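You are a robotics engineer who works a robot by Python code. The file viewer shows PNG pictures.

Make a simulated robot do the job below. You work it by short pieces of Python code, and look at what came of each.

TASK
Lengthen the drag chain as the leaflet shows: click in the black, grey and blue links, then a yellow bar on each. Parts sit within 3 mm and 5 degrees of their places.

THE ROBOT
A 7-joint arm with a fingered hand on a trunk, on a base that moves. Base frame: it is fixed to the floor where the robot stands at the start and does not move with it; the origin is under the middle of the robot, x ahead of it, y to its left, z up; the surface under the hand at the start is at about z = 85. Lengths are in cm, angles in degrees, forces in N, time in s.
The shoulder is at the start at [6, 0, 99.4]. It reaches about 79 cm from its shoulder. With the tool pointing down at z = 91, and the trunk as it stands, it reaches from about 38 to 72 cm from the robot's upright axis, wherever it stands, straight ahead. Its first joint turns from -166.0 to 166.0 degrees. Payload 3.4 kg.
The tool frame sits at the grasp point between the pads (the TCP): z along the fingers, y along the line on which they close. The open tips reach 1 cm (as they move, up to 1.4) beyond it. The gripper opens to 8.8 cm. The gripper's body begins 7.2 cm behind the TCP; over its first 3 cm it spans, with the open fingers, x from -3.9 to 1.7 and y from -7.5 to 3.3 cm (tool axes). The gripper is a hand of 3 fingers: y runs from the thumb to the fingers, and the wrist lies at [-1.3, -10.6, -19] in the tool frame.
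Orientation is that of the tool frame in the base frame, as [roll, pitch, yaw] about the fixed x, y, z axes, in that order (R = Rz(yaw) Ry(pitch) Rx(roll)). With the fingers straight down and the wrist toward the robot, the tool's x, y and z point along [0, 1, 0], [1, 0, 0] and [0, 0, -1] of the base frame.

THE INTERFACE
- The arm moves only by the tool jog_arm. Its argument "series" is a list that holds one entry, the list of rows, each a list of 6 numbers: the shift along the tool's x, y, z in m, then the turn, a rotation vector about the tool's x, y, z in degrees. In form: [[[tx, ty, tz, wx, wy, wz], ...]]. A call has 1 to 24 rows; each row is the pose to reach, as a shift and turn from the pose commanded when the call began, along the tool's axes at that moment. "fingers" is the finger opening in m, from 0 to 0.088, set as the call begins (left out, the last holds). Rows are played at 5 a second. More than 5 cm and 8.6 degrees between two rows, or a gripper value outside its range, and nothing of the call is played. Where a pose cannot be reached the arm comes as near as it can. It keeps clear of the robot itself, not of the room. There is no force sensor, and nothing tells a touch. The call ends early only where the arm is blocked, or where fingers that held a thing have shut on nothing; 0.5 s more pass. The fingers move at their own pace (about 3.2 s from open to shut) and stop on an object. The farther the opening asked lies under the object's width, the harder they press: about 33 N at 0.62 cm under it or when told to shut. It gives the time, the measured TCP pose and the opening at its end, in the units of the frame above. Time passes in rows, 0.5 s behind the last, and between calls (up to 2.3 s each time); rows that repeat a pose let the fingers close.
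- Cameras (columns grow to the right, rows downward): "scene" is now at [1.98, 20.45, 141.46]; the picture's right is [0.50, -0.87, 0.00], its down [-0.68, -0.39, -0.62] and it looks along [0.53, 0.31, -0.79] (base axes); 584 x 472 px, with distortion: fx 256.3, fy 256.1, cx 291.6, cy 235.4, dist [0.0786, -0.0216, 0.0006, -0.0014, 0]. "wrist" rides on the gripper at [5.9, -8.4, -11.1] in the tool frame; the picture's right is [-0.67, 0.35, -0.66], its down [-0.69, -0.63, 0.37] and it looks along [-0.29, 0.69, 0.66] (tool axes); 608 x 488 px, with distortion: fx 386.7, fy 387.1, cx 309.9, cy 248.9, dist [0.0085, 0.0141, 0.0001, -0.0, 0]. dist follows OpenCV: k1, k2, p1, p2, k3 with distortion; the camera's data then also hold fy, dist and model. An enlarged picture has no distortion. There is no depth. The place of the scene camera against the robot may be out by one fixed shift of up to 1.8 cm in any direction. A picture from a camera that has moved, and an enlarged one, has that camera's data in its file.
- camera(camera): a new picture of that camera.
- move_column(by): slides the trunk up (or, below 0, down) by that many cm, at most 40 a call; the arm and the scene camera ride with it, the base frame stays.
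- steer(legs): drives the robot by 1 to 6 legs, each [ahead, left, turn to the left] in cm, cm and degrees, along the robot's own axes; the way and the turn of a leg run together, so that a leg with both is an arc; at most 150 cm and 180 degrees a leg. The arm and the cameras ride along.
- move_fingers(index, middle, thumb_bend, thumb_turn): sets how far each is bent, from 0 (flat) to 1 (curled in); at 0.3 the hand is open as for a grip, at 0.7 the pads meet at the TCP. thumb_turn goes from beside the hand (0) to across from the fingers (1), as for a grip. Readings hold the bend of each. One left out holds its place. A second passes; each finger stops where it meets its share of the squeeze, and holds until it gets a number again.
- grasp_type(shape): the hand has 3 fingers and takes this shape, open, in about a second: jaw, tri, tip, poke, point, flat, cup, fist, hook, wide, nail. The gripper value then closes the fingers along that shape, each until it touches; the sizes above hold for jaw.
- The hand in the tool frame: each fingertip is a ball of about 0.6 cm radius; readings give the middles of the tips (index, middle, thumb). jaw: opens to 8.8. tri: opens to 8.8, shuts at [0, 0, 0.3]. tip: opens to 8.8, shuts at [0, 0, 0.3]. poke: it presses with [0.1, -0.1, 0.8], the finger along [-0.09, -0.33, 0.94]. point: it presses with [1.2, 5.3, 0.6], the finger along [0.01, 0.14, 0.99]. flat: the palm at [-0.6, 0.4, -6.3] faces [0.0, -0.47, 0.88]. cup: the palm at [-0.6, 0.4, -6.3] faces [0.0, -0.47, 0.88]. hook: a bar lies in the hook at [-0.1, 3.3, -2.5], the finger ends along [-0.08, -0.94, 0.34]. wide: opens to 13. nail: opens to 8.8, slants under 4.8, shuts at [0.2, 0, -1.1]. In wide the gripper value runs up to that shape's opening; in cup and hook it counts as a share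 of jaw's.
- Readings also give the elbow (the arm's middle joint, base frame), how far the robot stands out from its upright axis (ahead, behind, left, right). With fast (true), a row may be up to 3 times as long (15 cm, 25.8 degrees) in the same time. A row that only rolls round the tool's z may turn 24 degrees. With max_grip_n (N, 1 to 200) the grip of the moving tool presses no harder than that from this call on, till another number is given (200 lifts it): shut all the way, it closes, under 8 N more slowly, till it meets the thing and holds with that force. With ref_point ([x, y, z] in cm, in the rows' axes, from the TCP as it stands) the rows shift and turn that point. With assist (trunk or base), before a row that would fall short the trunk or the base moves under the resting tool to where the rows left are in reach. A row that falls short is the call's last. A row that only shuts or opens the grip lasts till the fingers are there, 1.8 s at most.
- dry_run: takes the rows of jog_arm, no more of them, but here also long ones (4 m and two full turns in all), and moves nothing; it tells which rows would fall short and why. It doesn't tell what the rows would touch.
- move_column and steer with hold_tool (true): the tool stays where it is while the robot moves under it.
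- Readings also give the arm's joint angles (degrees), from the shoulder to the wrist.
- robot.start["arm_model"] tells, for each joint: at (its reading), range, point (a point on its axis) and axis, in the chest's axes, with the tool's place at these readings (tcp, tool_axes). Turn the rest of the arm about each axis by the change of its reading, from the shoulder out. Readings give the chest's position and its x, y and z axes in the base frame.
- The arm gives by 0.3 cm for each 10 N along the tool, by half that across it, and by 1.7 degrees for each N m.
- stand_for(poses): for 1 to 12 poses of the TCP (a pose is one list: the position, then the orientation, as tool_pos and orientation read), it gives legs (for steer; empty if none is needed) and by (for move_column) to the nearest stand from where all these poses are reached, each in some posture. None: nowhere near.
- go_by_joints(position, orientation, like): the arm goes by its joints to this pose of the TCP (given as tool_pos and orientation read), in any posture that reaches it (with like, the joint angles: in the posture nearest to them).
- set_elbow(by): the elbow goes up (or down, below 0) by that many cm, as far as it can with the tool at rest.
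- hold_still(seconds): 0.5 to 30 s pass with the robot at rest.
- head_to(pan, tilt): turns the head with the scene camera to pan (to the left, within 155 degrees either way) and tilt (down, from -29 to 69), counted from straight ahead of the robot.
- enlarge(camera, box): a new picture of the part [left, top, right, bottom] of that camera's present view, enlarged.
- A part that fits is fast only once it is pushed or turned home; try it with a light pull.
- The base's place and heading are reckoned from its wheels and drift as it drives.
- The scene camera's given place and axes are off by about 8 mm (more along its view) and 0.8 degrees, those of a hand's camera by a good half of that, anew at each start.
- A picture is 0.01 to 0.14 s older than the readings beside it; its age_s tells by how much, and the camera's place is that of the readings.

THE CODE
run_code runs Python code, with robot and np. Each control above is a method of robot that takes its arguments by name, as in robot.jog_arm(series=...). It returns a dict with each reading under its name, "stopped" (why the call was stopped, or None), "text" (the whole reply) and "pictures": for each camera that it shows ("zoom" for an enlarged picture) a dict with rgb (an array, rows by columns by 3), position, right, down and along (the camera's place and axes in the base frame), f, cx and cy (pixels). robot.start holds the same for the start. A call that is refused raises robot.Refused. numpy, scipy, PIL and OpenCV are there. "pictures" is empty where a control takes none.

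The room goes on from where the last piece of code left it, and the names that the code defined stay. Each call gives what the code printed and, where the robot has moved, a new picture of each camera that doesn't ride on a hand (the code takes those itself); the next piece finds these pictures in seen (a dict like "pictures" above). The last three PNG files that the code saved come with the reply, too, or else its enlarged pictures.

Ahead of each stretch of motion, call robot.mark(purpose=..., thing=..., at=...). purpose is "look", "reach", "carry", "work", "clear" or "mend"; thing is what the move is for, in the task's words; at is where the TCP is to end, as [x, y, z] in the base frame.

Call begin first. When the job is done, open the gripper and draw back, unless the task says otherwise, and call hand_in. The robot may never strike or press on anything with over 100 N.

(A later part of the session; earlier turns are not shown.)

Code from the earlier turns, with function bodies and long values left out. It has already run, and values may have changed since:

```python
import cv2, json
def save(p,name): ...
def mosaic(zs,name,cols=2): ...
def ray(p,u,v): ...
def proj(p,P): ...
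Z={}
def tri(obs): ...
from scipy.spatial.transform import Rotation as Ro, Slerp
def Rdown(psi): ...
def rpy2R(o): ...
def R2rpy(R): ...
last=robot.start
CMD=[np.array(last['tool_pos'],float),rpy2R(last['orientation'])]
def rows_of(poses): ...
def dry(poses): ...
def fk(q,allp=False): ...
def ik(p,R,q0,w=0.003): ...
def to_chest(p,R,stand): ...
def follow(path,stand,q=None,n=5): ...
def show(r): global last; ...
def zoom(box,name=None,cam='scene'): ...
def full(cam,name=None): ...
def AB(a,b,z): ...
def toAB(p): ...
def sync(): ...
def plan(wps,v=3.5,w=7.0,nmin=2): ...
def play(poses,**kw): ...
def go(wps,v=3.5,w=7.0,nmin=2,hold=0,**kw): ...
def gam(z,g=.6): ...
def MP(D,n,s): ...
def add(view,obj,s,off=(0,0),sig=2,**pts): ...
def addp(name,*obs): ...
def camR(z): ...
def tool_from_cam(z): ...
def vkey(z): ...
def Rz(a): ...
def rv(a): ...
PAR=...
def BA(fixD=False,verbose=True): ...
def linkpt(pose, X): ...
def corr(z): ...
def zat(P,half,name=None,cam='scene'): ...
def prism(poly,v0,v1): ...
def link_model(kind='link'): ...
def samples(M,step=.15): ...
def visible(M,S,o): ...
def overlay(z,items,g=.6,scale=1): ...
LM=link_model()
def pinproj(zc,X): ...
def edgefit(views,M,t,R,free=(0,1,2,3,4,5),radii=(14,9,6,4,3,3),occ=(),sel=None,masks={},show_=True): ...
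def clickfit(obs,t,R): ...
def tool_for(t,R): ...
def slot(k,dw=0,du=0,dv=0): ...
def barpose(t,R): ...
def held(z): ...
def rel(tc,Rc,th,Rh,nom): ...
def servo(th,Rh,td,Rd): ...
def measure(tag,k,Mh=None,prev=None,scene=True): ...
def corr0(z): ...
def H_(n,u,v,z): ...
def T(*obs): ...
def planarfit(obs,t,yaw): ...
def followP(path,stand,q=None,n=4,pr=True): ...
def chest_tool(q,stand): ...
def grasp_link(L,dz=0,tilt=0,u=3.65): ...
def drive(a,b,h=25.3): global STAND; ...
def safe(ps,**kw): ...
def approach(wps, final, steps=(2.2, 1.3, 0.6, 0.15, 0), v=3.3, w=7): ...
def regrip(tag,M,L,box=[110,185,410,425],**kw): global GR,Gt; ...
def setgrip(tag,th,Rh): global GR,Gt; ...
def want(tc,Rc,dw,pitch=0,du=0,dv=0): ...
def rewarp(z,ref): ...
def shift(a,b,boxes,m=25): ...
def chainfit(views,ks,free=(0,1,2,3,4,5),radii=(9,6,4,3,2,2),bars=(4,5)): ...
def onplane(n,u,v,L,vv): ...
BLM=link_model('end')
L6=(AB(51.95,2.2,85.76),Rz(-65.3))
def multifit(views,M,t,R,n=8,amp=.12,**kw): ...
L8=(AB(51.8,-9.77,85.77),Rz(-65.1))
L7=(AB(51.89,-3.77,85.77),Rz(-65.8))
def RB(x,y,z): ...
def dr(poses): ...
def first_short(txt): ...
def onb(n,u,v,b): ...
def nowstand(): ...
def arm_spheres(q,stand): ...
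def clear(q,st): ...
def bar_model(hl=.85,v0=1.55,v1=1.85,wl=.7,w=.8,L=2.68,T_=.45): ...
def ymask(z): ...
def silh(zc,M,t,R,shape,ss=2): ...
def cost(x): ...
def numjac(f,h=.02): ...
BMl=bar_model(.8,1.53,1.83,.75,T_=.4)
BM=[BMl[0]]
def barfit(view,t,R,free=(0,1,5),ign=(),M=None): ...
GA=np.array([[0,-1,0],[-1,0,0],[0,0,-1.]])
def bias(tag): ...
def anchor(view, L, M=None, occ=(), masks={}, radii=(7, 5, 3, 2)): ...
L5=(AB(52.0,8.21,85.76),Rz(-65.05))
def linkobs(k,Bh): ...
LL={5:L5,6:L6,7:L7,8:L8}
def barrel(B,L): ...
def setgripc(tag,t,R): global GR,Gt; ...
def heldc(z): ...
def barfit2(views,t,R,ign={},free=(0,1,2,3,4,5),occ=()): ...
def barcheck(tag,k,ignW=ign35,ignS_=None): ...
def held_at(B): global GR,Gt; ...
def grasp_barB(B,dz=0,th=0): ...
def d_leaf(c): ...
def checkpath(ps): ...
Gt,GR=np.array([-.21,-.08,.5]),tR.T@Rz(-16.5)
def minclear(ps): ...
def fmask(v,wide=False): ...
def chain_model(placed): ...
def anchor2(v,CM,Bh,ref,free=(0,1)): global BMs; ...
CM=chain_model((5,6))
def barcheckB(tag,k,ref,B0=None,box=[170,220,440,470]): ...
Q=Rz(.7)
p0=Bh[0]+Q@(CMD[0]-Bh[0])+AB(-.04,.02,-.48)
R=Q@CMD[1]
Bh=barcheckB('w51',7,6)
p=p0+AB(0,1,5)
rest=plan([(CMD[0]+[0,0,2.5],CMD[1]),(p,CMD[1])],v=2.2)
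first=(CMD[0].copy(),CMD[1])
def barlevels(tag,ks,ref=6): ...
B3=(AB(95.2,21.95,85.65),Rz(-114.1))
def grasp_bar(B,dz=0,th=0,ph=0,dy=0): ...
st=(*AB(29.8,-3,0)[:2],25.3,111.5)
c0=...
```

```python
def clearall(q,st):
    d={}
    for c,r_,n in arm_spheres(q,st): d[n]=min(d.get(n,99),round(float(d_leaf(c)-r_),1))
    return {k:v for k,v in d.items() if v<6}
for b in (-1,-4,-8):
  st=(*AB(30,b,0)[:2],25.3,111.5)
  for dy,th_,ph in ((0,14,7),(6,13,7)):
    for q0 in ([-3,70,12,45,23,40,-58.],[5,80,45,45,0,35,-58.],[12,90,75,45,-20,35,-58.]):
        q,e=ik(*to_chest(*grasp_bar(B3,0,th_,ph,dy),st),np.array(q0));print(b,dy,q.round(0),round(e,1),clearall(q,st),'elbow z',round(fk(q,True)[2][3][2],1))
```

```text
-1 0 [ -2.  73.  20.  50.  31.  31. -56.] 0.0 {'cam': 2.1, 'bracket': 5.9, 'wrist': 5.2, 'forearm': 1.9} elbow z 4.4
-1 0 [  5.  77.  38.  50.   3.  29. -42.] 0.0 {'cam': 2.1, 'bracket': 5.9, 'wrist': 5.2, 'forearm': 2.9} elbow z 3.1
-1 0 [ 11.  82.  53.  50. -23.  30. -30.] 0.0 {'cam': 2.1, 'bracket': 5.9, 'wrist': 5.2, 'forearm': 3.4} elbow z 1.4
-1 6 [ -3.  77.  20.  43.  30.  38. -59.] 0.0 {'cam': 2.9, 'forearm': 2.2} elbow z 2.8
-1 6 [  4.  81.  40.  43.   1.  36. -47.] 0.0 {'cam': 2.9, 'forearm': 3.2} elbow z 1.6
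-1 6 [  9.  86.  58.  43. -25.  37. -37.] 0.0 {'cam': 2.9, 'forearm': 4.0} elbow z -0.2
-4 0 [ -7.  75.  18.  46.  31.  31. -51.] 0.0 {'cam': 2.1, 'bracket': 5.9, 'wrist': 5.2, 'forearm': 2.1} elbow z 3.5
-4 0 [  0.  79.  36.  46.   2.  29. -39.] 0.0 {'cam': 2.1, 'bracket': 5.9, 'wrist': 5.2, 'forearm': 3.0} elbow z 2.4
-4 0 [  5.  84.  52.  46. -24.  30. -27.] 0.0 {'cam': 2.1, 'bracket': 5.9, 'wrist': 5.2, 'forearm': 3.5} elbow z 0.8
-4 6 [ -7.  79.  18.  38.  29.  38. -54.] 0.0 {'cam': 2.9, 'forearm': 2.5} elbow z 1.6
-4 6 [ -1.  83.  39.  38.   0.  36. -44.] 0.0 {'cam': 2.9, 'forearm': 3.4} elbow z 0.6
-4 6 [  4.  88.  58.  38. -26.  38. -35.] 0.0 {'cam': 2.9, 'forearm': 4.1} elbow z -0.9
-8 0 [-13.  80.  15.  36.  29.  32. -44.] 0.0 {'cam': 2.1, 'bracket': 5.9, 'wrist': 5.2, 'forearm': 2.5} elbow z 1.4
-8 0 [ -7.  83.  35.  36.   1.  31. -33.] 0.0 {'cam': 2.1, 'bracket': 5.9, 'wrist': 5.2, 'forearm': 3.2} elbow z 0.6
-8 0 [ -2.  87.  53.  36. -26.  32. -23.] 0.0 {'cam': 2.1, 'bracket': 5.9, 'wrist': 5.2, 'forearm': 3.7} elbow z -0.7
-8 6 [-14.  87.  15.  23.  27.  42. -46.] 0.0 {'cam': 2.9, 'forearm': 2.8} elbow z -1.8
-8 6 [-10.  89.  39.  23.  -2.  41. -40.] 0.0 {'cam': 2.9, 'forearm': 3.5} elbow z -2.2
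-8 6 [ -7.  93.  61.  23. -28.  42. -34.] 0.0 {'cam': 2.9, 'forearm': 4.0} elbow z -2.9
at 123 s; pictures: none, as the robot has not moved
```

```python
robot.mark(purpose='reach',thing='third yellow bar',at=AB(73.5,-4,107).tolist())
r=robot.move_column(by=12.2);show(r);sync()
if last['chest position'][2]>111:
    drive(29.5,-3)
    save(full('wrist','w53'),'w.png');full('scene','s53');print(toAB(CMD[0]))
    CM=chain_model((5,6,7));zat(barpose(*L6)[0],55,'s53c');anchor2('s53c',CM,None,6)
    g=grasp_bar(B3,2.2,14,8,6)
    gm=(AB(92.5,10,91),g[1])
    ps=plan([(AB(86,1.5,96.5),Slerp([0,1],Ro.from_matrix([CMD[1],g[1]]))(.7).as_matrix()),gm,g],v=2.8);checkpath(ps);print(dr(ps))
```

```text
{'stopped': None, 'time': 125.3, 'tool_pos': [49.51, 16.83, 106.78], 'orientation': [-179.3, 0.4, 114.6], 'finger_gap': 6.7, 'joint angles': [15.8, -11.2, 11.0, 129.4, 9.1, 25.6, -10.7], 'robot x, y, heading': [9.65, -1.15, 25.1], 'chest position': [9.51, -1.0, 111.47]}
{'stopped': None, 'time': 127.0, 'tool_pos': [67.6, 27.31, 106.94], 'orientation': [-179.4, 0.3, 114.2], 'finger_gap': 6.7, 'joint angles': [15.9, -11.2, 11.0, 129.4, 9.1, 25.6, -10.7], 'robot x, y, heading': [27.56, 9.94, 24.9], 'chest position': [27.47, 9.6, 111.39]}
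chest ab [ 28.94  -3.06 111.39] [49.7, 26.7, 27.7, 28.1]
[ 72.79  -4.2  106.94]
bar [51.54 -1.17 89.3 ] [  0.    0.  -65.3] miss 0.055
n 2901 med 0.52 ab [-0.38 -0.39  0.  ] rpy [0. 0. 0.]
  by bar [ 0.38  0.39 -0.  ] shift [ 0.38  0.39 -0.  ]
[ 73.5   -4.11 106.39] [ 15.  -9.  10. 128.  12.  25. -15.] 0.0 (np.float64(14.5), 'tips')
[ 75.2   -3.8  105.08] [ 14.  -3.   8. 125.  20.  23. -26.] 0.0 (np.float64(13.6), 'tips')
[ 77.31  -3.2  103.43] [ 16.   3.   9. 121.  31.  23. -41.] 0.0 (np.float64(12.7), 'tips')
[ 79.34  -2.42 101.85] [ 19.  10.  12. 117.  39.  23. -52.] 0.0 (np.float64(12.0), 'tips')
[ 81.26  -1.5  100.33] [ 22.  17.  16. 112.  43.  25. -60.] 0.0 (np.float64(11.6), 'tips')
[83.1  -0.45 98.86] [ 23.  24.  18. 106.  45.  27. -66.] 0.0 (np.float64(11.5), 'tips')
[84.83  0.67 97.46] [ 23.  31.  19. 100.  44.  29. -69.] 0.0 (np.float64(11.7), 'tips')
[86.48  1.87 96.1 ] [ 22.  37.  20.  93.  43.  32. -72.] 0.0 (np.float64(11.0), 'cam')
[88.13  3.38 94.75] [ 20.  43.  20.  87.  42.  33. -72.] 0.0 (np.float64(9.8), 'cam')
[89.71  5.2  93.43] [ 17.  49.  20.  80.  41.  35. -72.] 0.0 (np.float64(8.6), 'cam')
[91.12  7.23 92.23] [ 14.  55.  20.  72.  40.  38. -72.] 0.0 (np.float64(7.6), 'cam')
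[92.24  9.35 91.25] [ 11.  61.  19.  64.  38.  41. -71.] 0.0 (np.float64(6.9), 'cam')
[93.05 11.52 90.48] [  8.  64.  19.  59.  38.  41. -69.] 0.0 (np.float64(5.8), 'cam')
[93.78 13.84 89.79] [  4.  67.  18.  54.  37.  41. -66.] 0.0 (np.float64(5.0), 'cam')
[94.41 16.31 89.18] [  0.  71.  17.  48.  36.  41. -63.] 0.0 (np.float64(4.7), 'cam')
[94.88 18.93 88.7 ] [ -4.  75.  15.  41.  35.  42. -59.] 0.0 (np.float64(4.9), 'forearm')
[95.1  21.05 88.43] [ -7.  78.  14.  35.  34.  42. -56.] 0.0 (np.float64(3.1), 'forearm')
[95.15 21.94 88.34] [ -8.  79.  14.  33.  34.  43. -54.] 0.0 (np.float64(2.3), 'forearm')
every row is in reach
fingertips at the last pose, as now bent (base frame): [[77.4, 64.3, 88.4], [78.7, 63.9, 88.2], [75.3, 56.7, 87.4]]
at 127 s; pictures: scene, w.png
```

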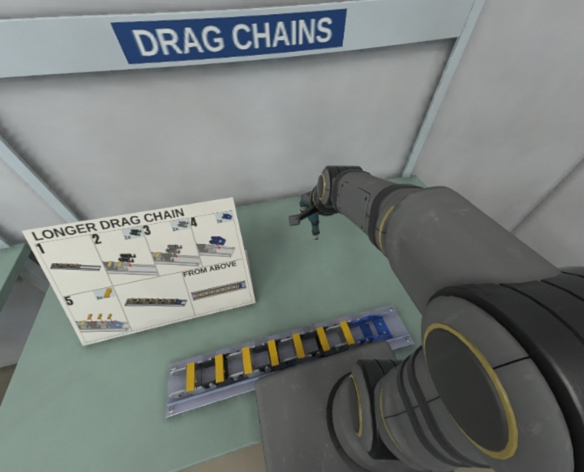

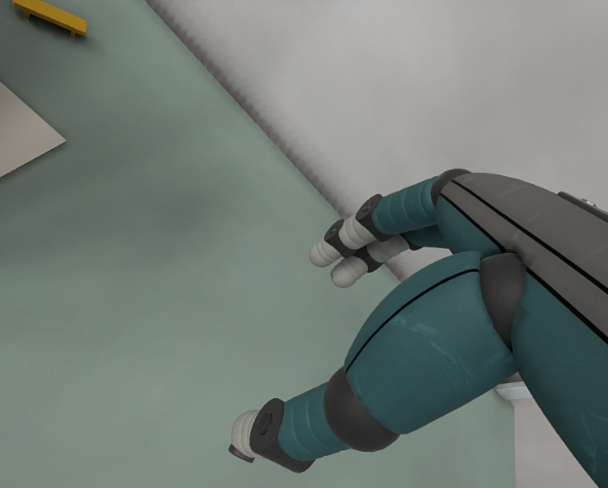

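```python
B3=(B3[0]+AB(-.3,-.15,0),B3[1]);g=grasp_bar(B3,2.2,14,8,6)
gs=(g[0]+AB(-.7,-3,.5),g[1])
ps=plan([(AB(86,1.5,96.5),Slerp([0,1],Ro.from_matrix([CMD[1],g[1]]))(.7).as_matrix()),gm,gs],v=2.8)
robot.mark(purpose='reach',thing='third yellow bar',at=gs[0].tolist())
if minclear(ps)>3.5 and safe(ps,fingers=0.03):
    print(clearall(np.array(last['joint angles']),nowstand()),last['fingertips'])
    save(full('wrist','w54'),'w.png');zat(B3[0],110,'w54h','wrist');zoom([205,160,325,260],'s54')
    B3=barfit2(['w54h'],*B3,free=(0,1,2,5),ign={'w54h':fmask('w54h')})
    mosaic([overlay(Z['w54h'],[(BMl,*B3,(255,0,0))]),gam(Z['s54'])],'a.png');print(toAB(tool_from_cam(Z['w54'])[0]-CMD[0]))
```

```text
clear (np.float64(4.4), 'cam')
{'stopped': None, 'time': 131.1, 'tool_pos': [77.22, 57.32, 88.69], 'orientation': [172.1, -14.3, 161.9], 'finger_gap': 2.97, 'joint angles': [-3.8, 71.5, 12.9, 47.0, 40.3, 40.4, -62.5], 'robot x, y, heading': [27.55, 9.93, 24.9], 'chest position': [27.62, 9.77, 111.57]}
err ab [ 0.16  0.03 -0.15] rot [0.1  0.3  0.04]
{'cam': 4.7, 'forearm': 4.8} [[0.46, 1.99, 0.4], [-0.9, 2.05, 0.29], [-0.04, -2.11, 0.16]]
bar [95.04 21.54 85.97] [   0.      0.   -114.54] miss 0.035
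[ 0.03  0.07 -0.06]
at 131 s; pictures: scene, w.png, a.png
```

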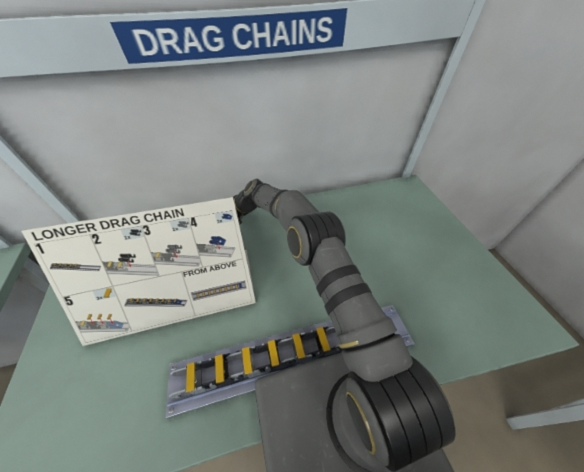

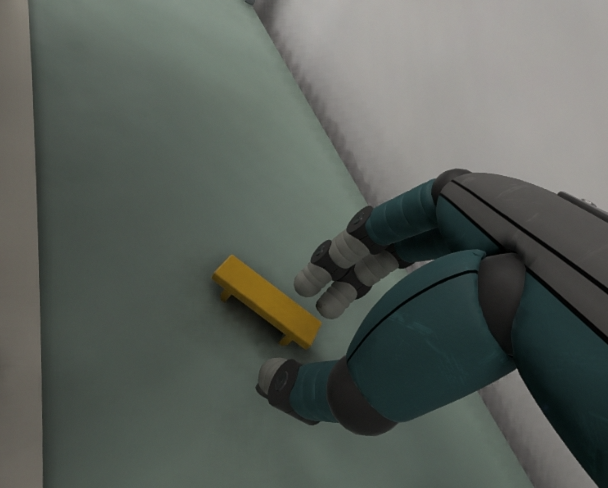

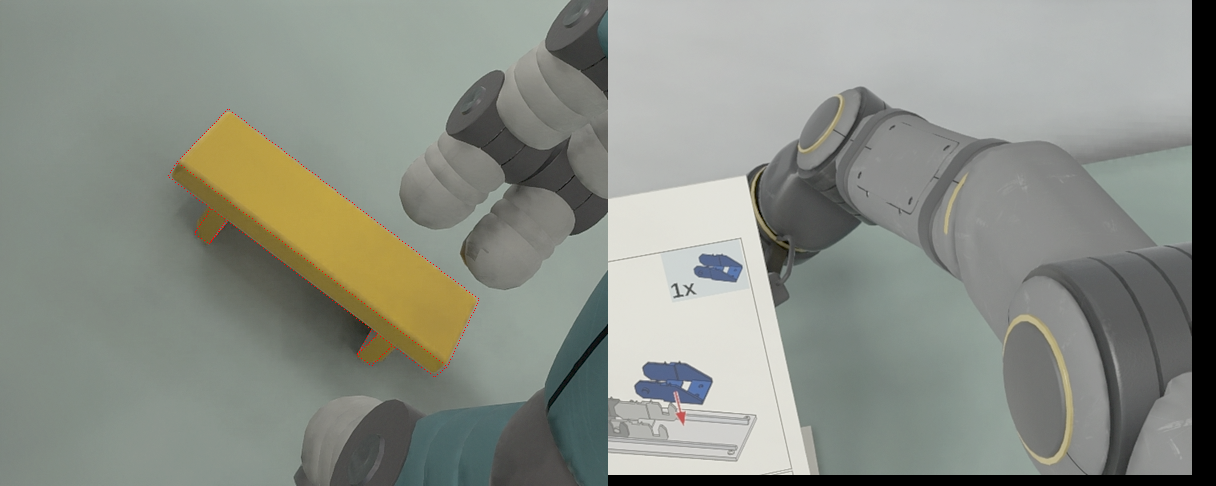

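```python
B3=barfit2(['w54h'],*B3,free=(0,1,2,5));barfit2(['w54h'],*B3)
print(H_('w54',32,20,85.3),H_('w54',43,470,85.3))
```

```text
bar [95.04 21.54 85.97] [   0.      0.   -114.54] miss 0.035
bar [95.07 21.57 85.92] [   0.36    1.83 -114.87] miss 0.025
[87.29 41.79 85.3 ] [86.5  17.49 85.3 ]
at 131 s; pictures: none, as the robot has not moved
```

```python
B3=(AB(95.1,21.6,85.89),Rz(-114.6))
e=tool_from_cam(Z['w54'])[0]-CMD[0];g=grasp_bar(B3,.1,13,7,6);g=(g[0]-e,g[1])
ps=plan([(g[0]+AB(-.15,-.5,2.1),g[1]),(g[0]+[0,0,1.0],g[1]),g],v=1.0)
robot.mark(purpose='reach',thing='third yellow bar',at=g[0].tolist())
if minclear(ps)>1.8 and safe(ps):
    print(clearall(np.array(last['joint angles']),nowstand()),last['fingertips'])
    full('wrist','w55');zoom([190,240,390,400],'w55h','wrist');zoom([205,160,325,260],'s55');tp,tR=tool_from_cam(Z['w55'])
    Bt=barfit2(['w55h'],*B3,free=(0,1,2,5),ign={'w55h':fmask('w55h')});print('bar mid in tool',tR.T@(Bt[0]+[0,0,.2]-tp))
    print('tips in bar',(tp+np.array(last['fingertips'])@tR.T-Bt[0])@Bt[1])
    mosaic([overlay(Z['w55h'],[(BMl,*Bt,(255,0,0))]),gam(Z['s55'])],'a.png')
```

```text
clear (np.float64(2.1), 'forearm')
{'stopped': None, 'time': 132.9, 'tool_pos': [76.62, 60.02, 86.35], 'orientation': [172.9, -13.1, 161.6], 'finger_gap': 2.97, 'joint angles': [-8.9, 79.7, 10.5, 35.2, 38.2, 41.2, -57.2], 'robot x, y, heading': [27.55, 9.93, 24.9], 'chest position': [27.62, 9.78, 111.57]}
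err ab [-0.1  -0.01 -0.19] rot [-0.05  0.12 -0.18]
{'cam': 3.2, 'tips': 5.8, 'forearm': 2.3} [[0.46, 1.99, 0.4], [-0.9, 2.05, 0.29], [-0.04, -2.11, 0.16]]
bar [95.06 21.45 85.86] [   0.      0.   -114.64] miss 0.023
bar mid in tool [-0.23  0.05  0.26]
tips in bar [[-1.86 -0.85  0.45]
 [-2.05  0.48  0.25]
 [ 2.17  0.02  0.08]]
at 133 s; pictures: scene, a.png
```

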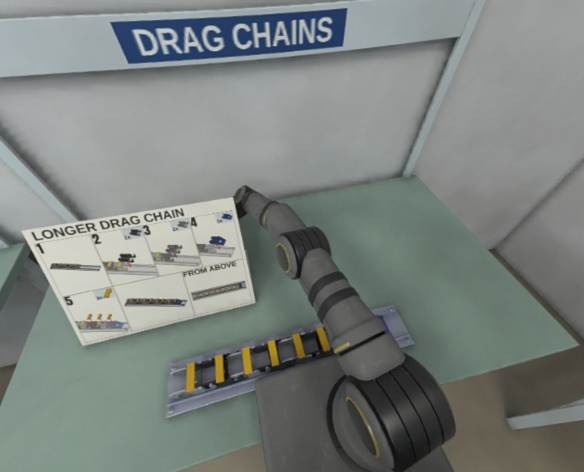

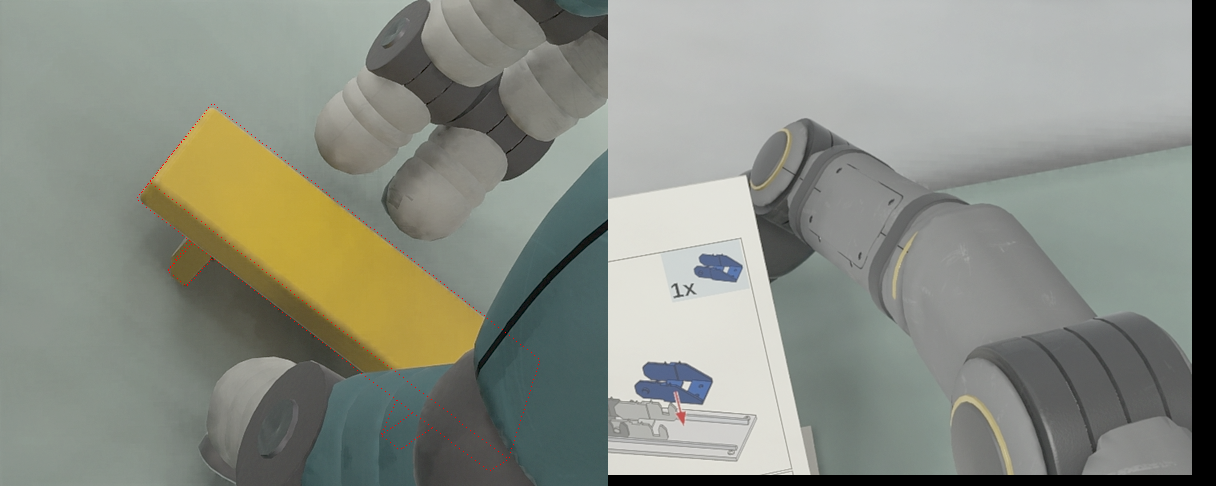

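```python
play([(CMD[0]+[0,0,.07],CMD[1])]*4,fingers=0.008,max_grip_n=10);print(last['fingertips'])
full('wrist','w56');zoom([190,240,390,400],'w56h','wrist');tp,tR=tool_from_cam(Z['w56'])
Bt=barfit2(['w56h'],*Bt,ign={'w56h':fmask('w56h')});print('bar mid in tool',tR.T@(Bt[0]+[0,0,.2]-tp))
print('tips in bar',(tp+np.array(last['fingertips'])@tR.T-Bt[0])@Bt[1])
mosaic([overlay(Z['w56h'],[(BMl,*Bt,(255,0,0))])],'a.png',1)
```

```text
{'stopped': None, 'time': 134.4, 'tool_pos': [76.63, 59.99, 86.37], 'orientation': [172.9, -13.1, 161.6], 'finger_gap': 1.28, 'joint angles': [-8.8, 79.6, 10.5, 35.3, 38.2, 41.2, -57.2], 'robot x, y, heading': [27.55, 9.93, 24.9], 'chest position': [27.62, 9.78, 111.57]}
err ab [-0.1  -0.05 -0.24] rot [-0.05  0.12 -0.18]
[[0.51, 1.12, 0.28], [-0.96, 1.01, 0.29], [-0.08, -1.26, 0.21]]
bar [94.96 21.3  85.82] [  -3.46    0.11 -111.58] miss 0.062
bar mid in tool [-0.25 -0.09  0.3 ]
tips in bar [[-1.16 -0.8   0.49]
 [-1.13  0.65  0.22]
 [ 1.18 -0.12  0.18]]
at 134 s; pictures: scene, a.png
```

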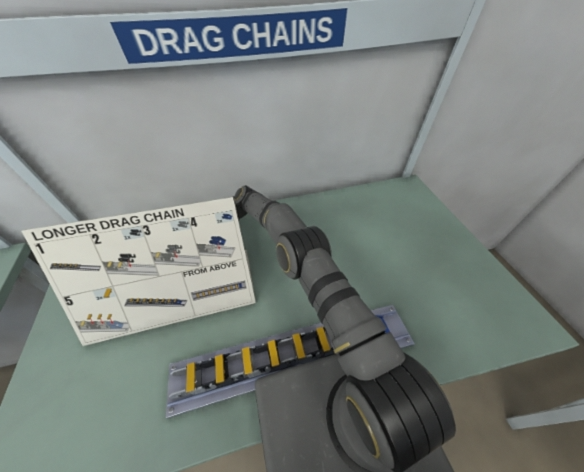

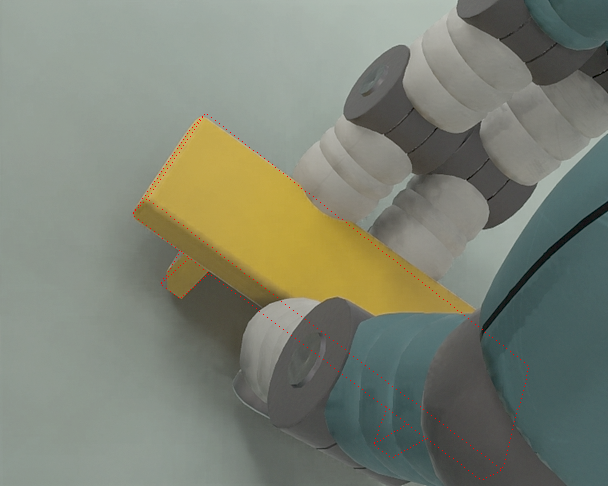

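```python
setgrip('w56',*Bt)
tb,Rb_=barpose(*L8);p1,R1=tool_for(tb+[0,0,2.6],Rb_);p1=p1-AB(.25,.35,0);print(toAB(p1),R2rpy(R1))
ca=toAB(last['chest position']);ST=(10,-5);pm=p1+AB(ca[0]-ST[0],ca[1]-ST[1],0)
sl=Slerp([0,1],Ro.from_matrix([CMD[1],R1]))
ps=plan([(CMD[0]+AB(0,-.2,1.5),CMD[1]),(CMD[0]+AB(-.8,-3.5,2.8),CMD[1]),(AB(92.3,10,91),CMD[1]),(AB(85,0,93),sl(.3).as_matrix()),(pm,R1)],v=2.7)
q,e=followP([tuple(CMD)]+ps,nowstand(),n=1,pr=False);print(q.round(0),e,len(ps))
robot.mark(purpose='carry',thing='third yellow bar',at=p1.tolist())
if minclear(ps)>1.9 and safe(ps):
    print(last['fingertips']);z=zoom([190,240,390,400],'w57h','wrist');n=ymask(z).sum();print(n,ymask(Z['w56h']).sum())
    if abs(n/ymask(Z['w56h']).sum()-1)<.2: drive(*ST)
    save(full('wrist','w58'),'w.png');mosaic([gam(z),gam(zoom([190,240,390,400],'w58h','wrist'))],'a.png')
```

```text
[ 51.32 -13.05  92.39] [ 173.34   -9.8  -151.95]
[  39.   44.   16.   91.   23.   77. -125.] 8.087722990784605e-05 19
clear (np.float64(2.2), 'forearm')
{'stopped': None, 'time': 138.8, 'tool_pos': [68.57, 19.97, 92.28], 'orientation': [173.5, -10.0, -152.3], 'finger_gap': 1.29, 'joint angles': [38.7, 44.0, 15.6, 90.5, 23.6, 77.2, -125.1], 'robot x, y, heading': [27.55, 9.93, 24.9], 'chest position': [27.61, 9.72, 111.59]}
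err ab [ 0.05 -0.24 -0.11] rot [0.1  0.16 0.36]
[[0.51, 1.12, 0.28], [-0.96, 1.01, 0.29], [-0.08, -1.26, 0.21]]
30836 30602
{'stopped': None, 'time': 140.2, 'tool_pos': [51.6, 9.56, 92.43], 'orientation': [173.3, -9.7, -152.0], 'finger_gap': 1.28, 'joint angles': [38.5, 44.3, 15.7, 90.1, 23.4, 77.4, -125.1], 'robot x, y, heading': [11.47, -0.49, 24.5], 'chest position': [10.54, -0.77, 111.69]}
chest ab [  9.2   -5.2  111.69] [51.5, 27.5, 28.0, 27.7]
at 140 s; pictures: scene, w.png, a.png
```

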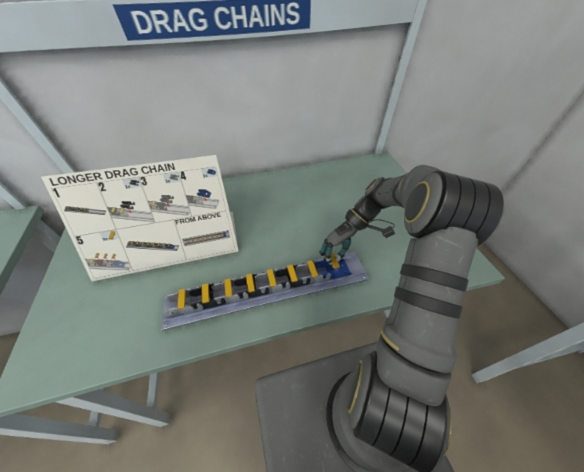

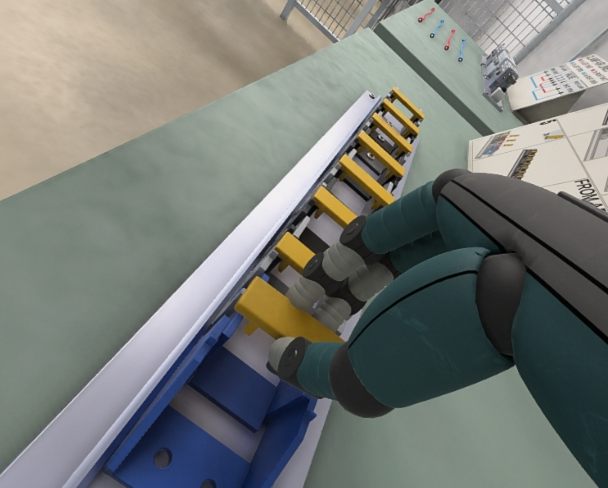

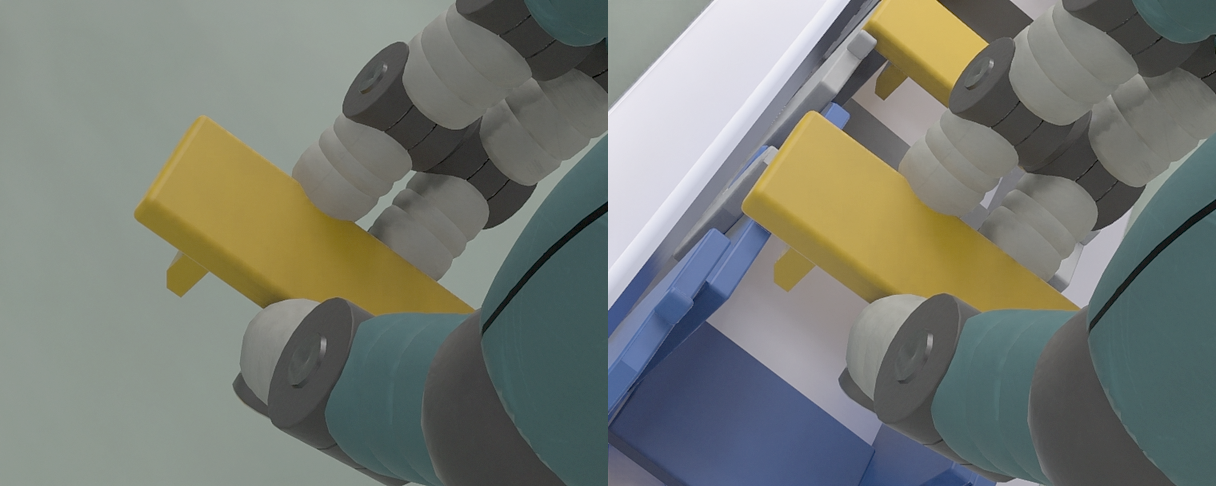

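```python
def barcheckA(tag,k=8,ref=6,B0=None):
    L=LL[k];tb=barpose(*L)[0]
    full('wrist',tag);PAR[vkey(Z[tag])]=np.zeros(6);zoom([190,240,390,400],tag+'h','wrist');zoom([60,170,420,488],tag+'c','wrist');zat(tb+AB(0,5,0),42,tag+'S')
    anchor2(tag+'S',CM,None,ref);sh=PAR[vkey(Z[tag+'S'])][:3].copy();zat(tb+[0,0,1.2],20,tag+'s')
    Bh=held(Z[tag])
    t,_=multifit([tag+'c'],CM,-sh,np.eye(3),n=4,amp=.1,free=(0,1,2),occ=[(BMl,*Bh)],masks={tag+'c':fmask(tag+'c')},radii=(9,6,4,3,2));PAR[vkey(Z[tag])]=np.r_[-t,0,0,0]
    mk={v:fmask(v) for v in(tag+'h',tag+'s')};mk[tag+'s']=mk[tag+'s'][:4]+IGS
    Bw=barfit2([tag+'h',tag+'s'],*(B0 or heldc(Z[tag])),ign=mk);barrel(Bw,L);print('as held:',end=' ');barrel(heldc(Z[tag]),L)
    ims=[overlay(Z[n],[(BMl,*Bw,(255,0,0)),(BM,*barpose(*L),(0,255,0)),(CM,np.zeros(3),np.eye(3),(255,255,255))]) for n in(tag+'h',tag+'s',tag+'c')]
    mosaic(ims+[gam(Z[tag+'s'])],'a.png');print(last['fingertips']);return Bw
IGS=[]
Bh=barcheckA('w58')
```

```text
bar [51.38 -1.39 89.3 ] [  0.    0.  -65.3] miss 0.076
n 2563 med 0.51 ab [-0.56 -0.62  0.  ] rpy [0. 0. 0.]
  by bar [ 0.54  0.61 -0.  ] shift [ 0.56  0.62 -0.  ]
n 2062 med 0.53 ab [-0.77 -0.51 -0.06] rpy [0. 0. 0.]
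   2nd n 1949 med 0.51 ab [-0.55 -0.65  0.03] rpy [0. 0. 0.]
bar [ 51.66 -12.97  91.62] [ -1.43  -0.05 -66.21] miss 0.092
BAR offset [ 0.23 -0.12  2.37] rot [-1.43 -0.04 -1.11]
as held: BAR offset [ 0.34 -0.07  2.51] rot [ 0.13 -0.17 -0.2 ]
[[0.49, 1.19, 0.26], [-0.96, 1.01, 0.29], [-0.08, -1.26, 0.21]]
at 140 s; pictures: a.png
```

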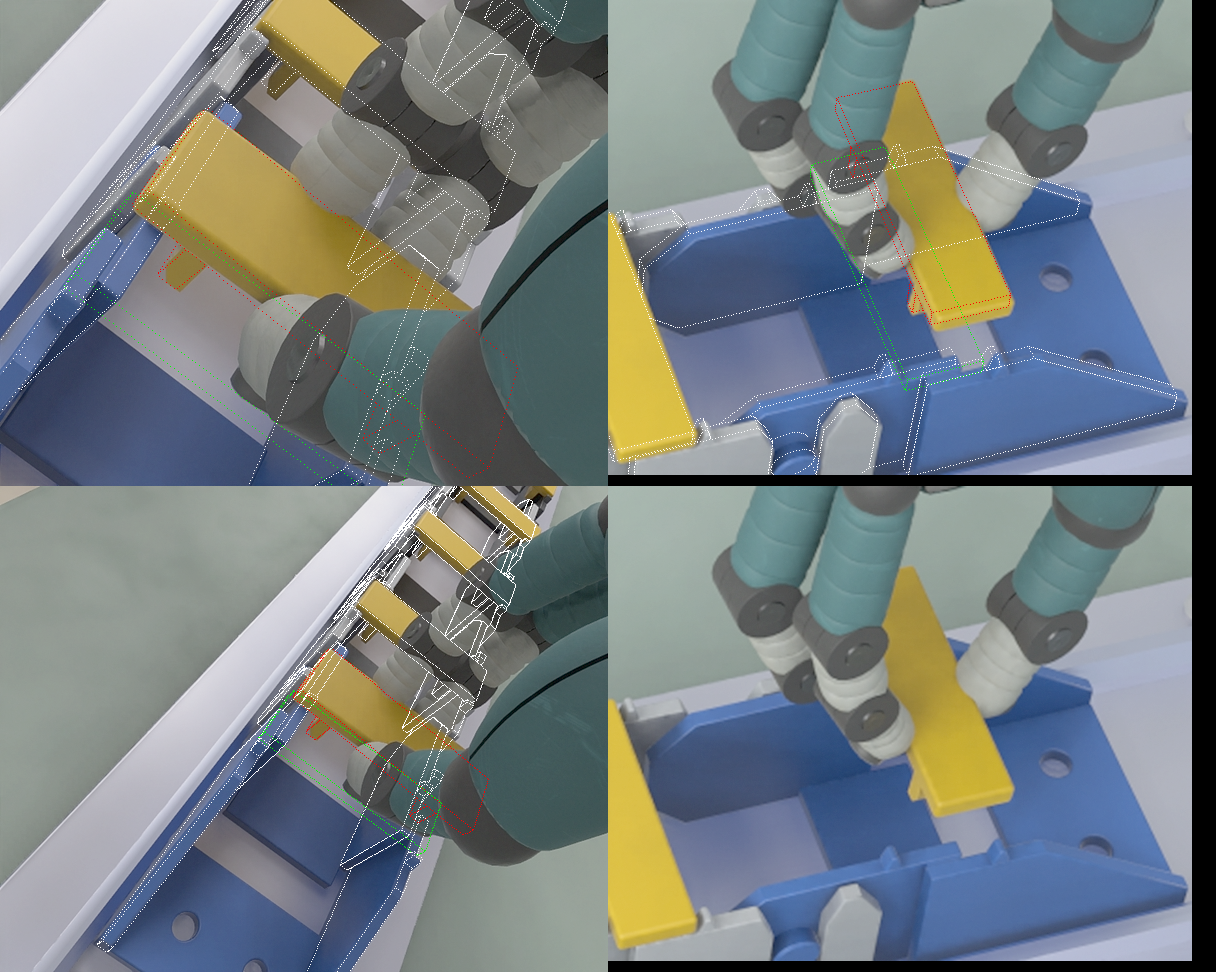

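```python
def setview(v,t,R):
    # the world appears as X' = t + R X; correct the camera so that it appears as X
    z=Z[v];PAR[vkey(z)]=np.zeros(6);zc=corr(z);Rc_=camR(zc)
    pos=R.T@(zc['position']-t);Rn=R.T@Rc_
    PAR[vkey(z)]=np.r_[pos-zc['position'],Ro.from_matrix(camR(z).T@Rn).as_rotvec(degrees=True)-PAR[z['cam']][3:]];VW[vkey(z)]=(t,R)
VW={}
def anchorL(v,L,M,t0,Bh,free):
    z=Z[v];PAR[vkey(z)]=np.zeros(6)
    t,R=multifit([v],M,L[0]+t0,L[1],n=8,amp=.12,free=free,occ=[(BMl,*Bh),(LM,L7[0]+t0,L7[1]),(BM,barpose(*L7)[0]+t0,L7[1])],masks={v:fmask(v)},radii=(10,7,4,3,2))
    Q=R@L[1].T;setview(v,t-Q@L[0],Q)
zat(slot(4,1.7,3)[0],100,'s58all');PAR[vkey(Z['s58all'])]=np.zeros(6)
sh=AB(-.56,-.62,0)
for k in (1,3,5,6,7,8):
    L=LL.get(k) or (L5[0]+L5[1]@[(k-5)*6.02,0,0],L5[1]);zat(L[0]+sh+L[1]@[3,0,1.7],24,'tmp');print(k,end=' ')
    multifit(['tmp'],LM if k<8 else BLM,L[0]+sh,L[1],n=5,free=(0,1,5),occ=[(BM,barpose(*L)[0]+sh,L[1]),(LM,L[0]+sh-L[1]@[6,0,0],L[1])]+([(LM,L[0]+sh+L[1]@[6,0,0],L[1])] if k<8 else []),radii=(10,7,4,3,2))
```

```text
1 n 283 med 0.45 ab [51.89 31.66 85.76] rpy [  0.     0.   -65.22]
   2nd n 284 med 0.46 ab [51.83 31.64 85.76] rpy [  0.     0.   -65.07]
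3 n 466 med 0.43 ab [51.66 19.61 85.76] rpy [  0.     0.   -66.69]
   2nd n 468 med 0.46 ab [51.66 19.61 85.76] rpy [  0.     0.   -66.68]
5 n 699 med 0.39 ab [51.66  7.64 85.76] rpy [  0.    0.  -66.1]
   2nd n 703 med 0.4 ab [51.66  7.64 85.76] rpy [  0.     0.   -66.09]
6 n 664 med 0.38 ab [51.43  1.6  85.76] rpy [  0.     0.   -66.03]
   2nd n 663 med 0.38 ab [51.43  1.6  85.76] rpy [  0.     0.   -66.03]
7 n 698 med 0.39 ab [51.34 -4.46 85.77] rpy [  0.     0.   -66.71]
   2nd n 696 med 0.39 ab [51.34 -4.46 85.77] rpy [  0.     0.   -66.72]
8 n 455 med 0.34 ab [ 51.04 -10.44  85.77] rpy [  0.     0.   -64.87]
   2nd n 471 med 0.39 ab [ 51.04 -10.43  85.77] rpy [  0.    0.  -64.9]
at 140 s; pictures: 568_zoom.png, 570_zoom.png, 572_zoom.png
```

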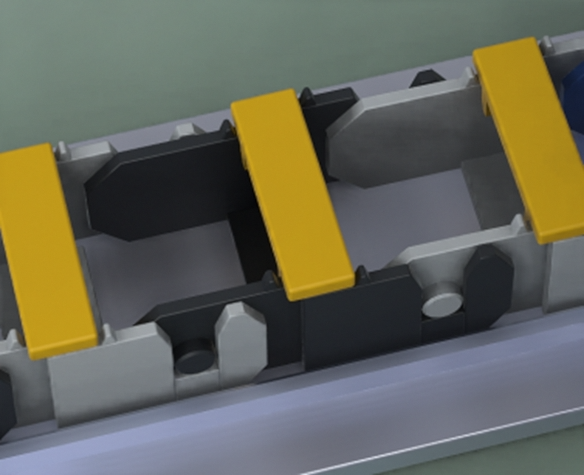

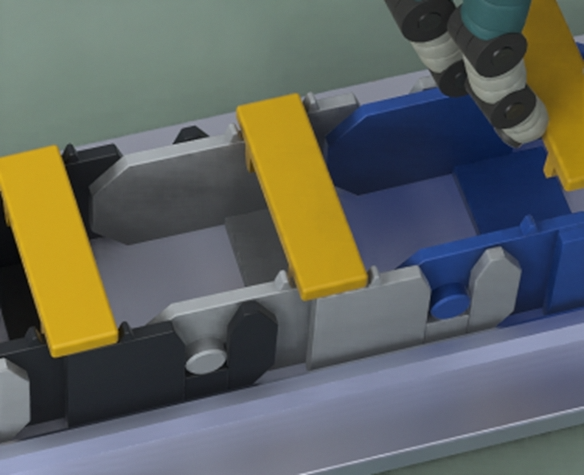

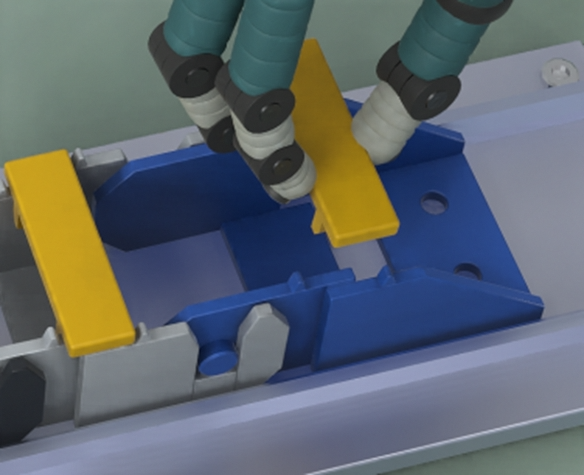

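```python
def anchorL(v,L0,Bh,free,n=6,amp=.08):
    z=Z[v];PAR[vkey(z)]=np.zeros(6);L=L8;Q0=L0[1]@L[1].T;L7_=(L0[0]+Q0@(L7[0]-L[0]),Q0@L7[1])
    t,R=multifit([v],BLM2,*L0,n=n,amp=amp,free=free,occ=[(BMl,*Bh),(LM,*L7_),(BM,*barpose(*L7_))],masks={v:fmask(v)[:4] if z['cam']=='scene' else fmask(v)},radii=(8,6,4,3,2))
    Q=R@L[1].T;setview(v,t-Q@L[0],Q);return t,R
def onw(n,u,v,L,w):
    o,d=ray(corr(Z[n]),u,v);o=L[1].T@(o-L[0]);d=L[1].T@d;return o+d*(w-o[2])/d[2]
Bb=(AB(74.85,5.87,85.0),Rz(-107.2));print([onw('w24_blue',u,v,Bb,.3) for u,v in((317,223),(348,301),(381,350),(283,410),(363,410))])
BLM2=BLM+[prism([(1.95,0),(1.95,.3),(4.0,.3),(4.0,0)],-2,2),prism([(5.45,0),(5.45,.3),(8.48,.3),(8.48,0)],-2.39,2.39)]
Bh=held(Z['w58']);L0=(AB(51.1,-10.44,85.77),Rz(-65.7))
zat(barpose(*L0)[0],24,'w58S2')
Ls=anchorL('w58S2',L0,Bh,(0,1,5));Lw=anchorL('w58c',L0,Bh,(0,1,2,5))
def fmask(v,wide=False):
    z=Z[v];sv=PAR.get(vkey(z),np.zeros(6));PAR[vkey(z)]=np.zeros(6);zc=corr(z);PAR[vkey(z)]=sv
    tp,tR=z['tool'] if z['cam']=='scene' else tool_from_cam(z)
    out=[];dirs=np.array([[i,j,l] for i in(-1,0,1) for j in(-1,0,1) for l in(-1,0,1) if(i or j or l)],float);dirs/=np.linalg.norm(dirs,axis=1)[:,None]
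    def hull(cs): out.append(cv2.convexHull(pinproj(zc,tp+np.array([np.array(c)+d*r_ for c,r_ in cs for d in dirs])@tR.T).astype(np.float32))[:,0])
    for f in z['tips']: hull([(f,.72),(f+[0,np.sign(f[1])*(1.0 if abs(f[1])<2 else .5),-1.7],.95)])
    f=z['tips'][2];hull([(f+[0,-.6,-1.7],.9),((0,-3.4,-4),1.)])
    hull([((0,-3.3,-4),1.),((0,-2,-7),1.5)])
    if z['cam']=='scene': hull([(z['tips'][0]+[0,1,-1.7],.95),((1,2.6,-6),1.1)])
    return out
def heldc(z):
    t,R=held(z);a,Q=VW[vkey(z)];return Q.T@(t-a),Q.T@R
def barfin(tag,B0=None):
    mk={v:fmask(v) for v in(tag+'h',tag+'s')}
    Bw=barfit2([tag+'h',tag+'s'],*(B0 or heldc(Z[tag])),ign=mk);barrel(Bw,L8);print('as held:',end=' ');barrel(heldc(Z[tag]),L8)
    ims=[overlay(Z[n],[(BMl,*Bw,(255,0,0)),(BM,*barpose(*L8),(0,255,0)),(BLM2,*L8,(255,255,255))]) for n in(tag+'h',tag+'s',tag+'c')]
    mosaic(ims+[gam(Z[tag+'s'])],'a.png');return Bw
Bh=barfin('w58')
```

```text
[array([1.83, 1.96, 0.3 ]), array([4.13, 1.92, 0.3 ]), array([5.52, 2.31, 0.3 ]), array([ 7.18, -1.15,  0.3 ]), array([7.19, 1.05, 0.3 ])]
n 513 med 0.38 ab [ 51.05 -10.42  85.77] rpy [  0.    0.  -65.4]
   2nd n 521 med 0.49 ab [ 51.05 -10.44  85.77] rpy [  0.     0.   -64.85]
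n 641 med 0.33 ab [ 51.03 -10.43  85.81] rpy [  0.     0.   -65.87]
   2nd n 639 med 0.33 ab [ 51.03 -10.43  85.81] rpy [  0.     0.   -65.88]
bar [ 51.71 -12.94  91.68] [ -0.36   0.33 -65.76] miss 0.059
BAR offset [ 0.19 -0.07  2.44] rot [-0.36  0.34 -0.66]
as held: BAR offset [ 0.19 -0.02  2.41] rot [ 0.13 -0.16  0.57]
at 140 s; pictures: a.png
```

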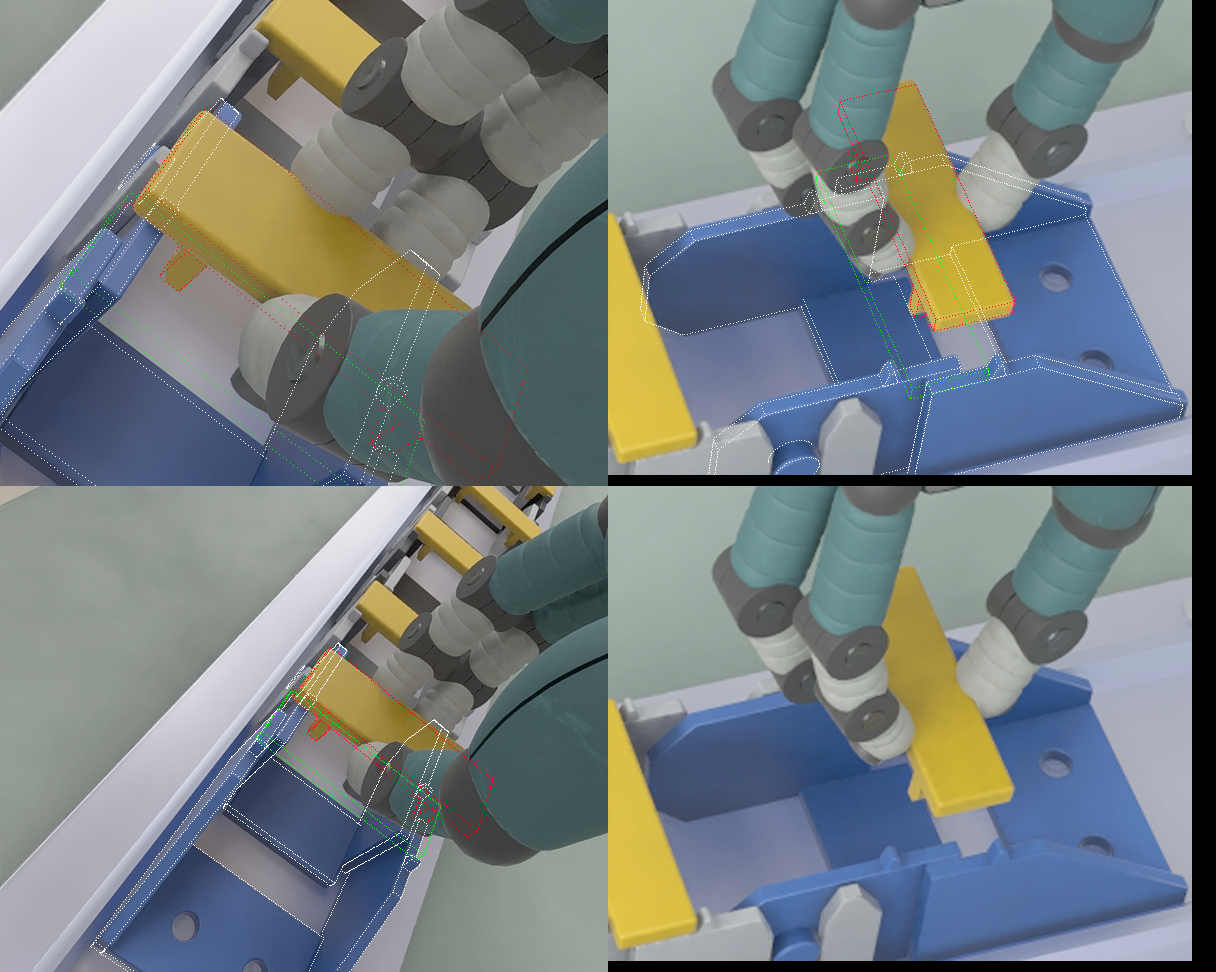

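```python
def setgripc(tag,t,R):
    global Gt,GR
    z=Z[tag];a,Q=VW[vkey(z)];tp,tR=tool_from_cam(z);Gt,GR=tR.T@(a+Q@t-tp),tR.T@Q@R
setgripc('w58',*Bh)
p0=CMD[0]+Rz(-65.7)@[-.19,.05,-2.43];R=CMD[1]
robot.mark(purpose='carry',thing='third yellow bar',at=(p0+[0,0,.55]).tolist())
play([(p0+[0,0,d],R) for d in(2.1,1.6,1.15,.8,.55)])
def barcheckA(tag,B0=None):
    full('wrist',tag);zoom([190,240,390,400],tag+'h','wrist');zoom([60,170,420,488],tag+'c','wrist')
    zoom(BOX1,tag+'S2');zoom(BOX2,tag+'s');Bh=held(Z[tag])
    anchorL(tag+'S2',Ls,Bh,(0,1,5),n=3,amp=.04);anchorL(tag+'c',Lw,Bh,(0,1,2,5));print(last['fingertips'])
    return barfin(tag,B0)
BOX1=[313,247,361,285];BOX2=[317,249,353,278]
Bh=barcheckA('w59')
```

```text
{'stopped': None, 'time': 142.3, 'tool_pos': [51.87, 9.89, 90.28], 'orientation': [173.5, -9.8, -152.0], 'finger_gap': 1.28, 'joint angles': [38.2, 46.8, 15.6, 90.2, 23.1, 75.2, -126.1], 'robot x, y, heading': [11.5, -0.47, 24.5], 'chest position': [11.1, -0.46, 111.57]}
err ab [ 0.33 -0.01 -0.27] rot [0.2  0.1  0.01]
n 336 med 0.29 ab [ 51.04 -10.35  85.77] rpy [  0.     0.   -66.07]
   2nd n 335 med 0.3 ab [ 51.04 -10.35  85.77] rpy [  0.     0.   -66.06]
n 427 med 0.31 ab [ 51.12 -10.34  85.74] rpy [  0.     0.   -65.89]
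   2nd n 449 med 0.38 ab [ 51.11 -10.25  85.83] rpy [  0.     0.   -65.76]
[[0.49, 1.19, 0.26], [-0.96, 1.01, 0.29], [-0.08, -1.26, 0.21]]
bar [ 52.03 -12.66  89.85] [ -0.72  -0.68 -65.2 ] miss 0.069
BAR offset [-0.09  0.25  0.61] rot [-0.72 -0.68 -0.1 ]
as held: BAR offset [-0.12  0.27  0.57] rot [-0.47  0.4  -0.53]
at 142 s; pictures: scene, a.png
```

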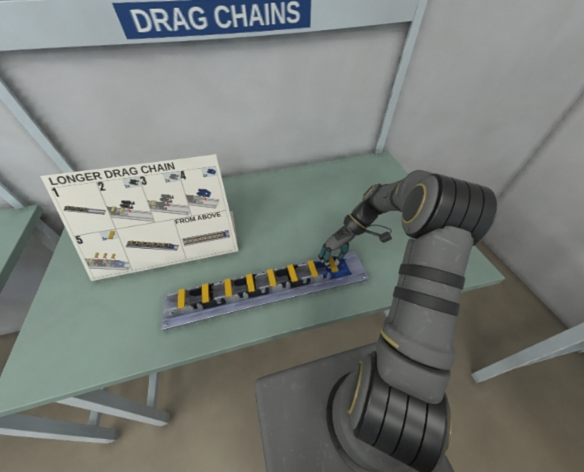

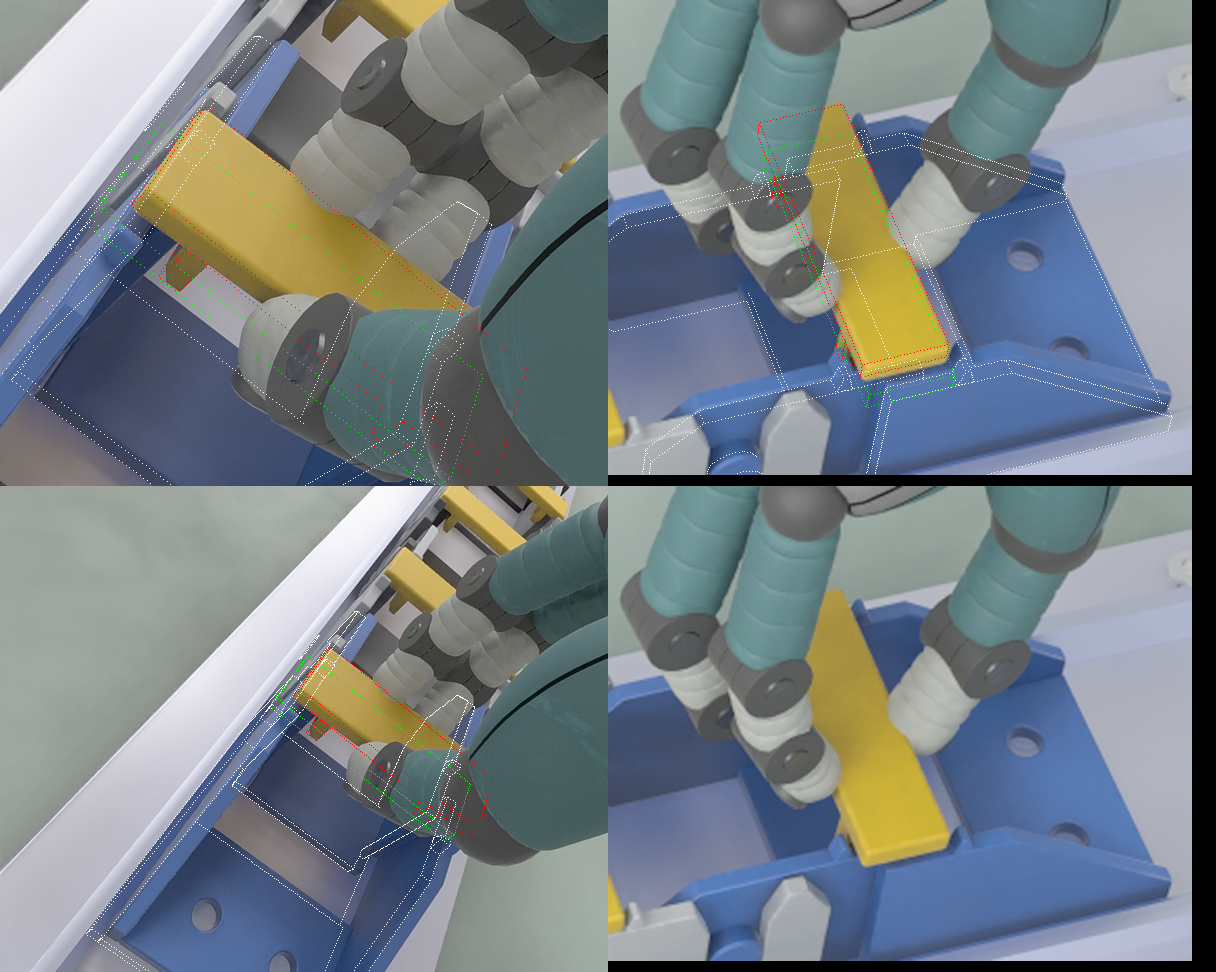

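```python
Bh=held(Z['w59'])
Ls=anchorL('w59S2',(AB(51.55,-10.4,85.77),Rz(-65.7)),Bh,(0,1,5),n=8,amp=.1);Lw=anchorL('w59c',(AB(51.45,-10.42,85.62),Rz(-65.8)),Bh,(0,1,2,5),n=10,amp=.1)
Bh=barfin('w59')
```

```text
n 554 med 0.3 ab [ 51.41 -10.44  85.77] rpy [  0.     0.   -66.13]
   2nd n 538 med 0.34 ab [ 51.4  -10.45  85.77] rpy [  0.     0.   -66.01]
n 571 med 0.29 ab [ 51.4  -10.26  85.86] rpy [  0.     0.   -65.82]
   2nd n 570 med 0.29 ab [ 51.4  -10.26  85.86] rpy [  0.     0.   -65.82]
bar [ 51.77 -12.65  89.64] [ -0.65   0.23 -65.14] miss 0.065
BAR offset [-0.1  -0.01  0.39] rot [-0.65  0.23 -0.03]
as held: BAR offset [-0.03 -0.01  0.45] rot [-0.47  0.4  -0.6 ]
at 142 s; pictures: a.png
```

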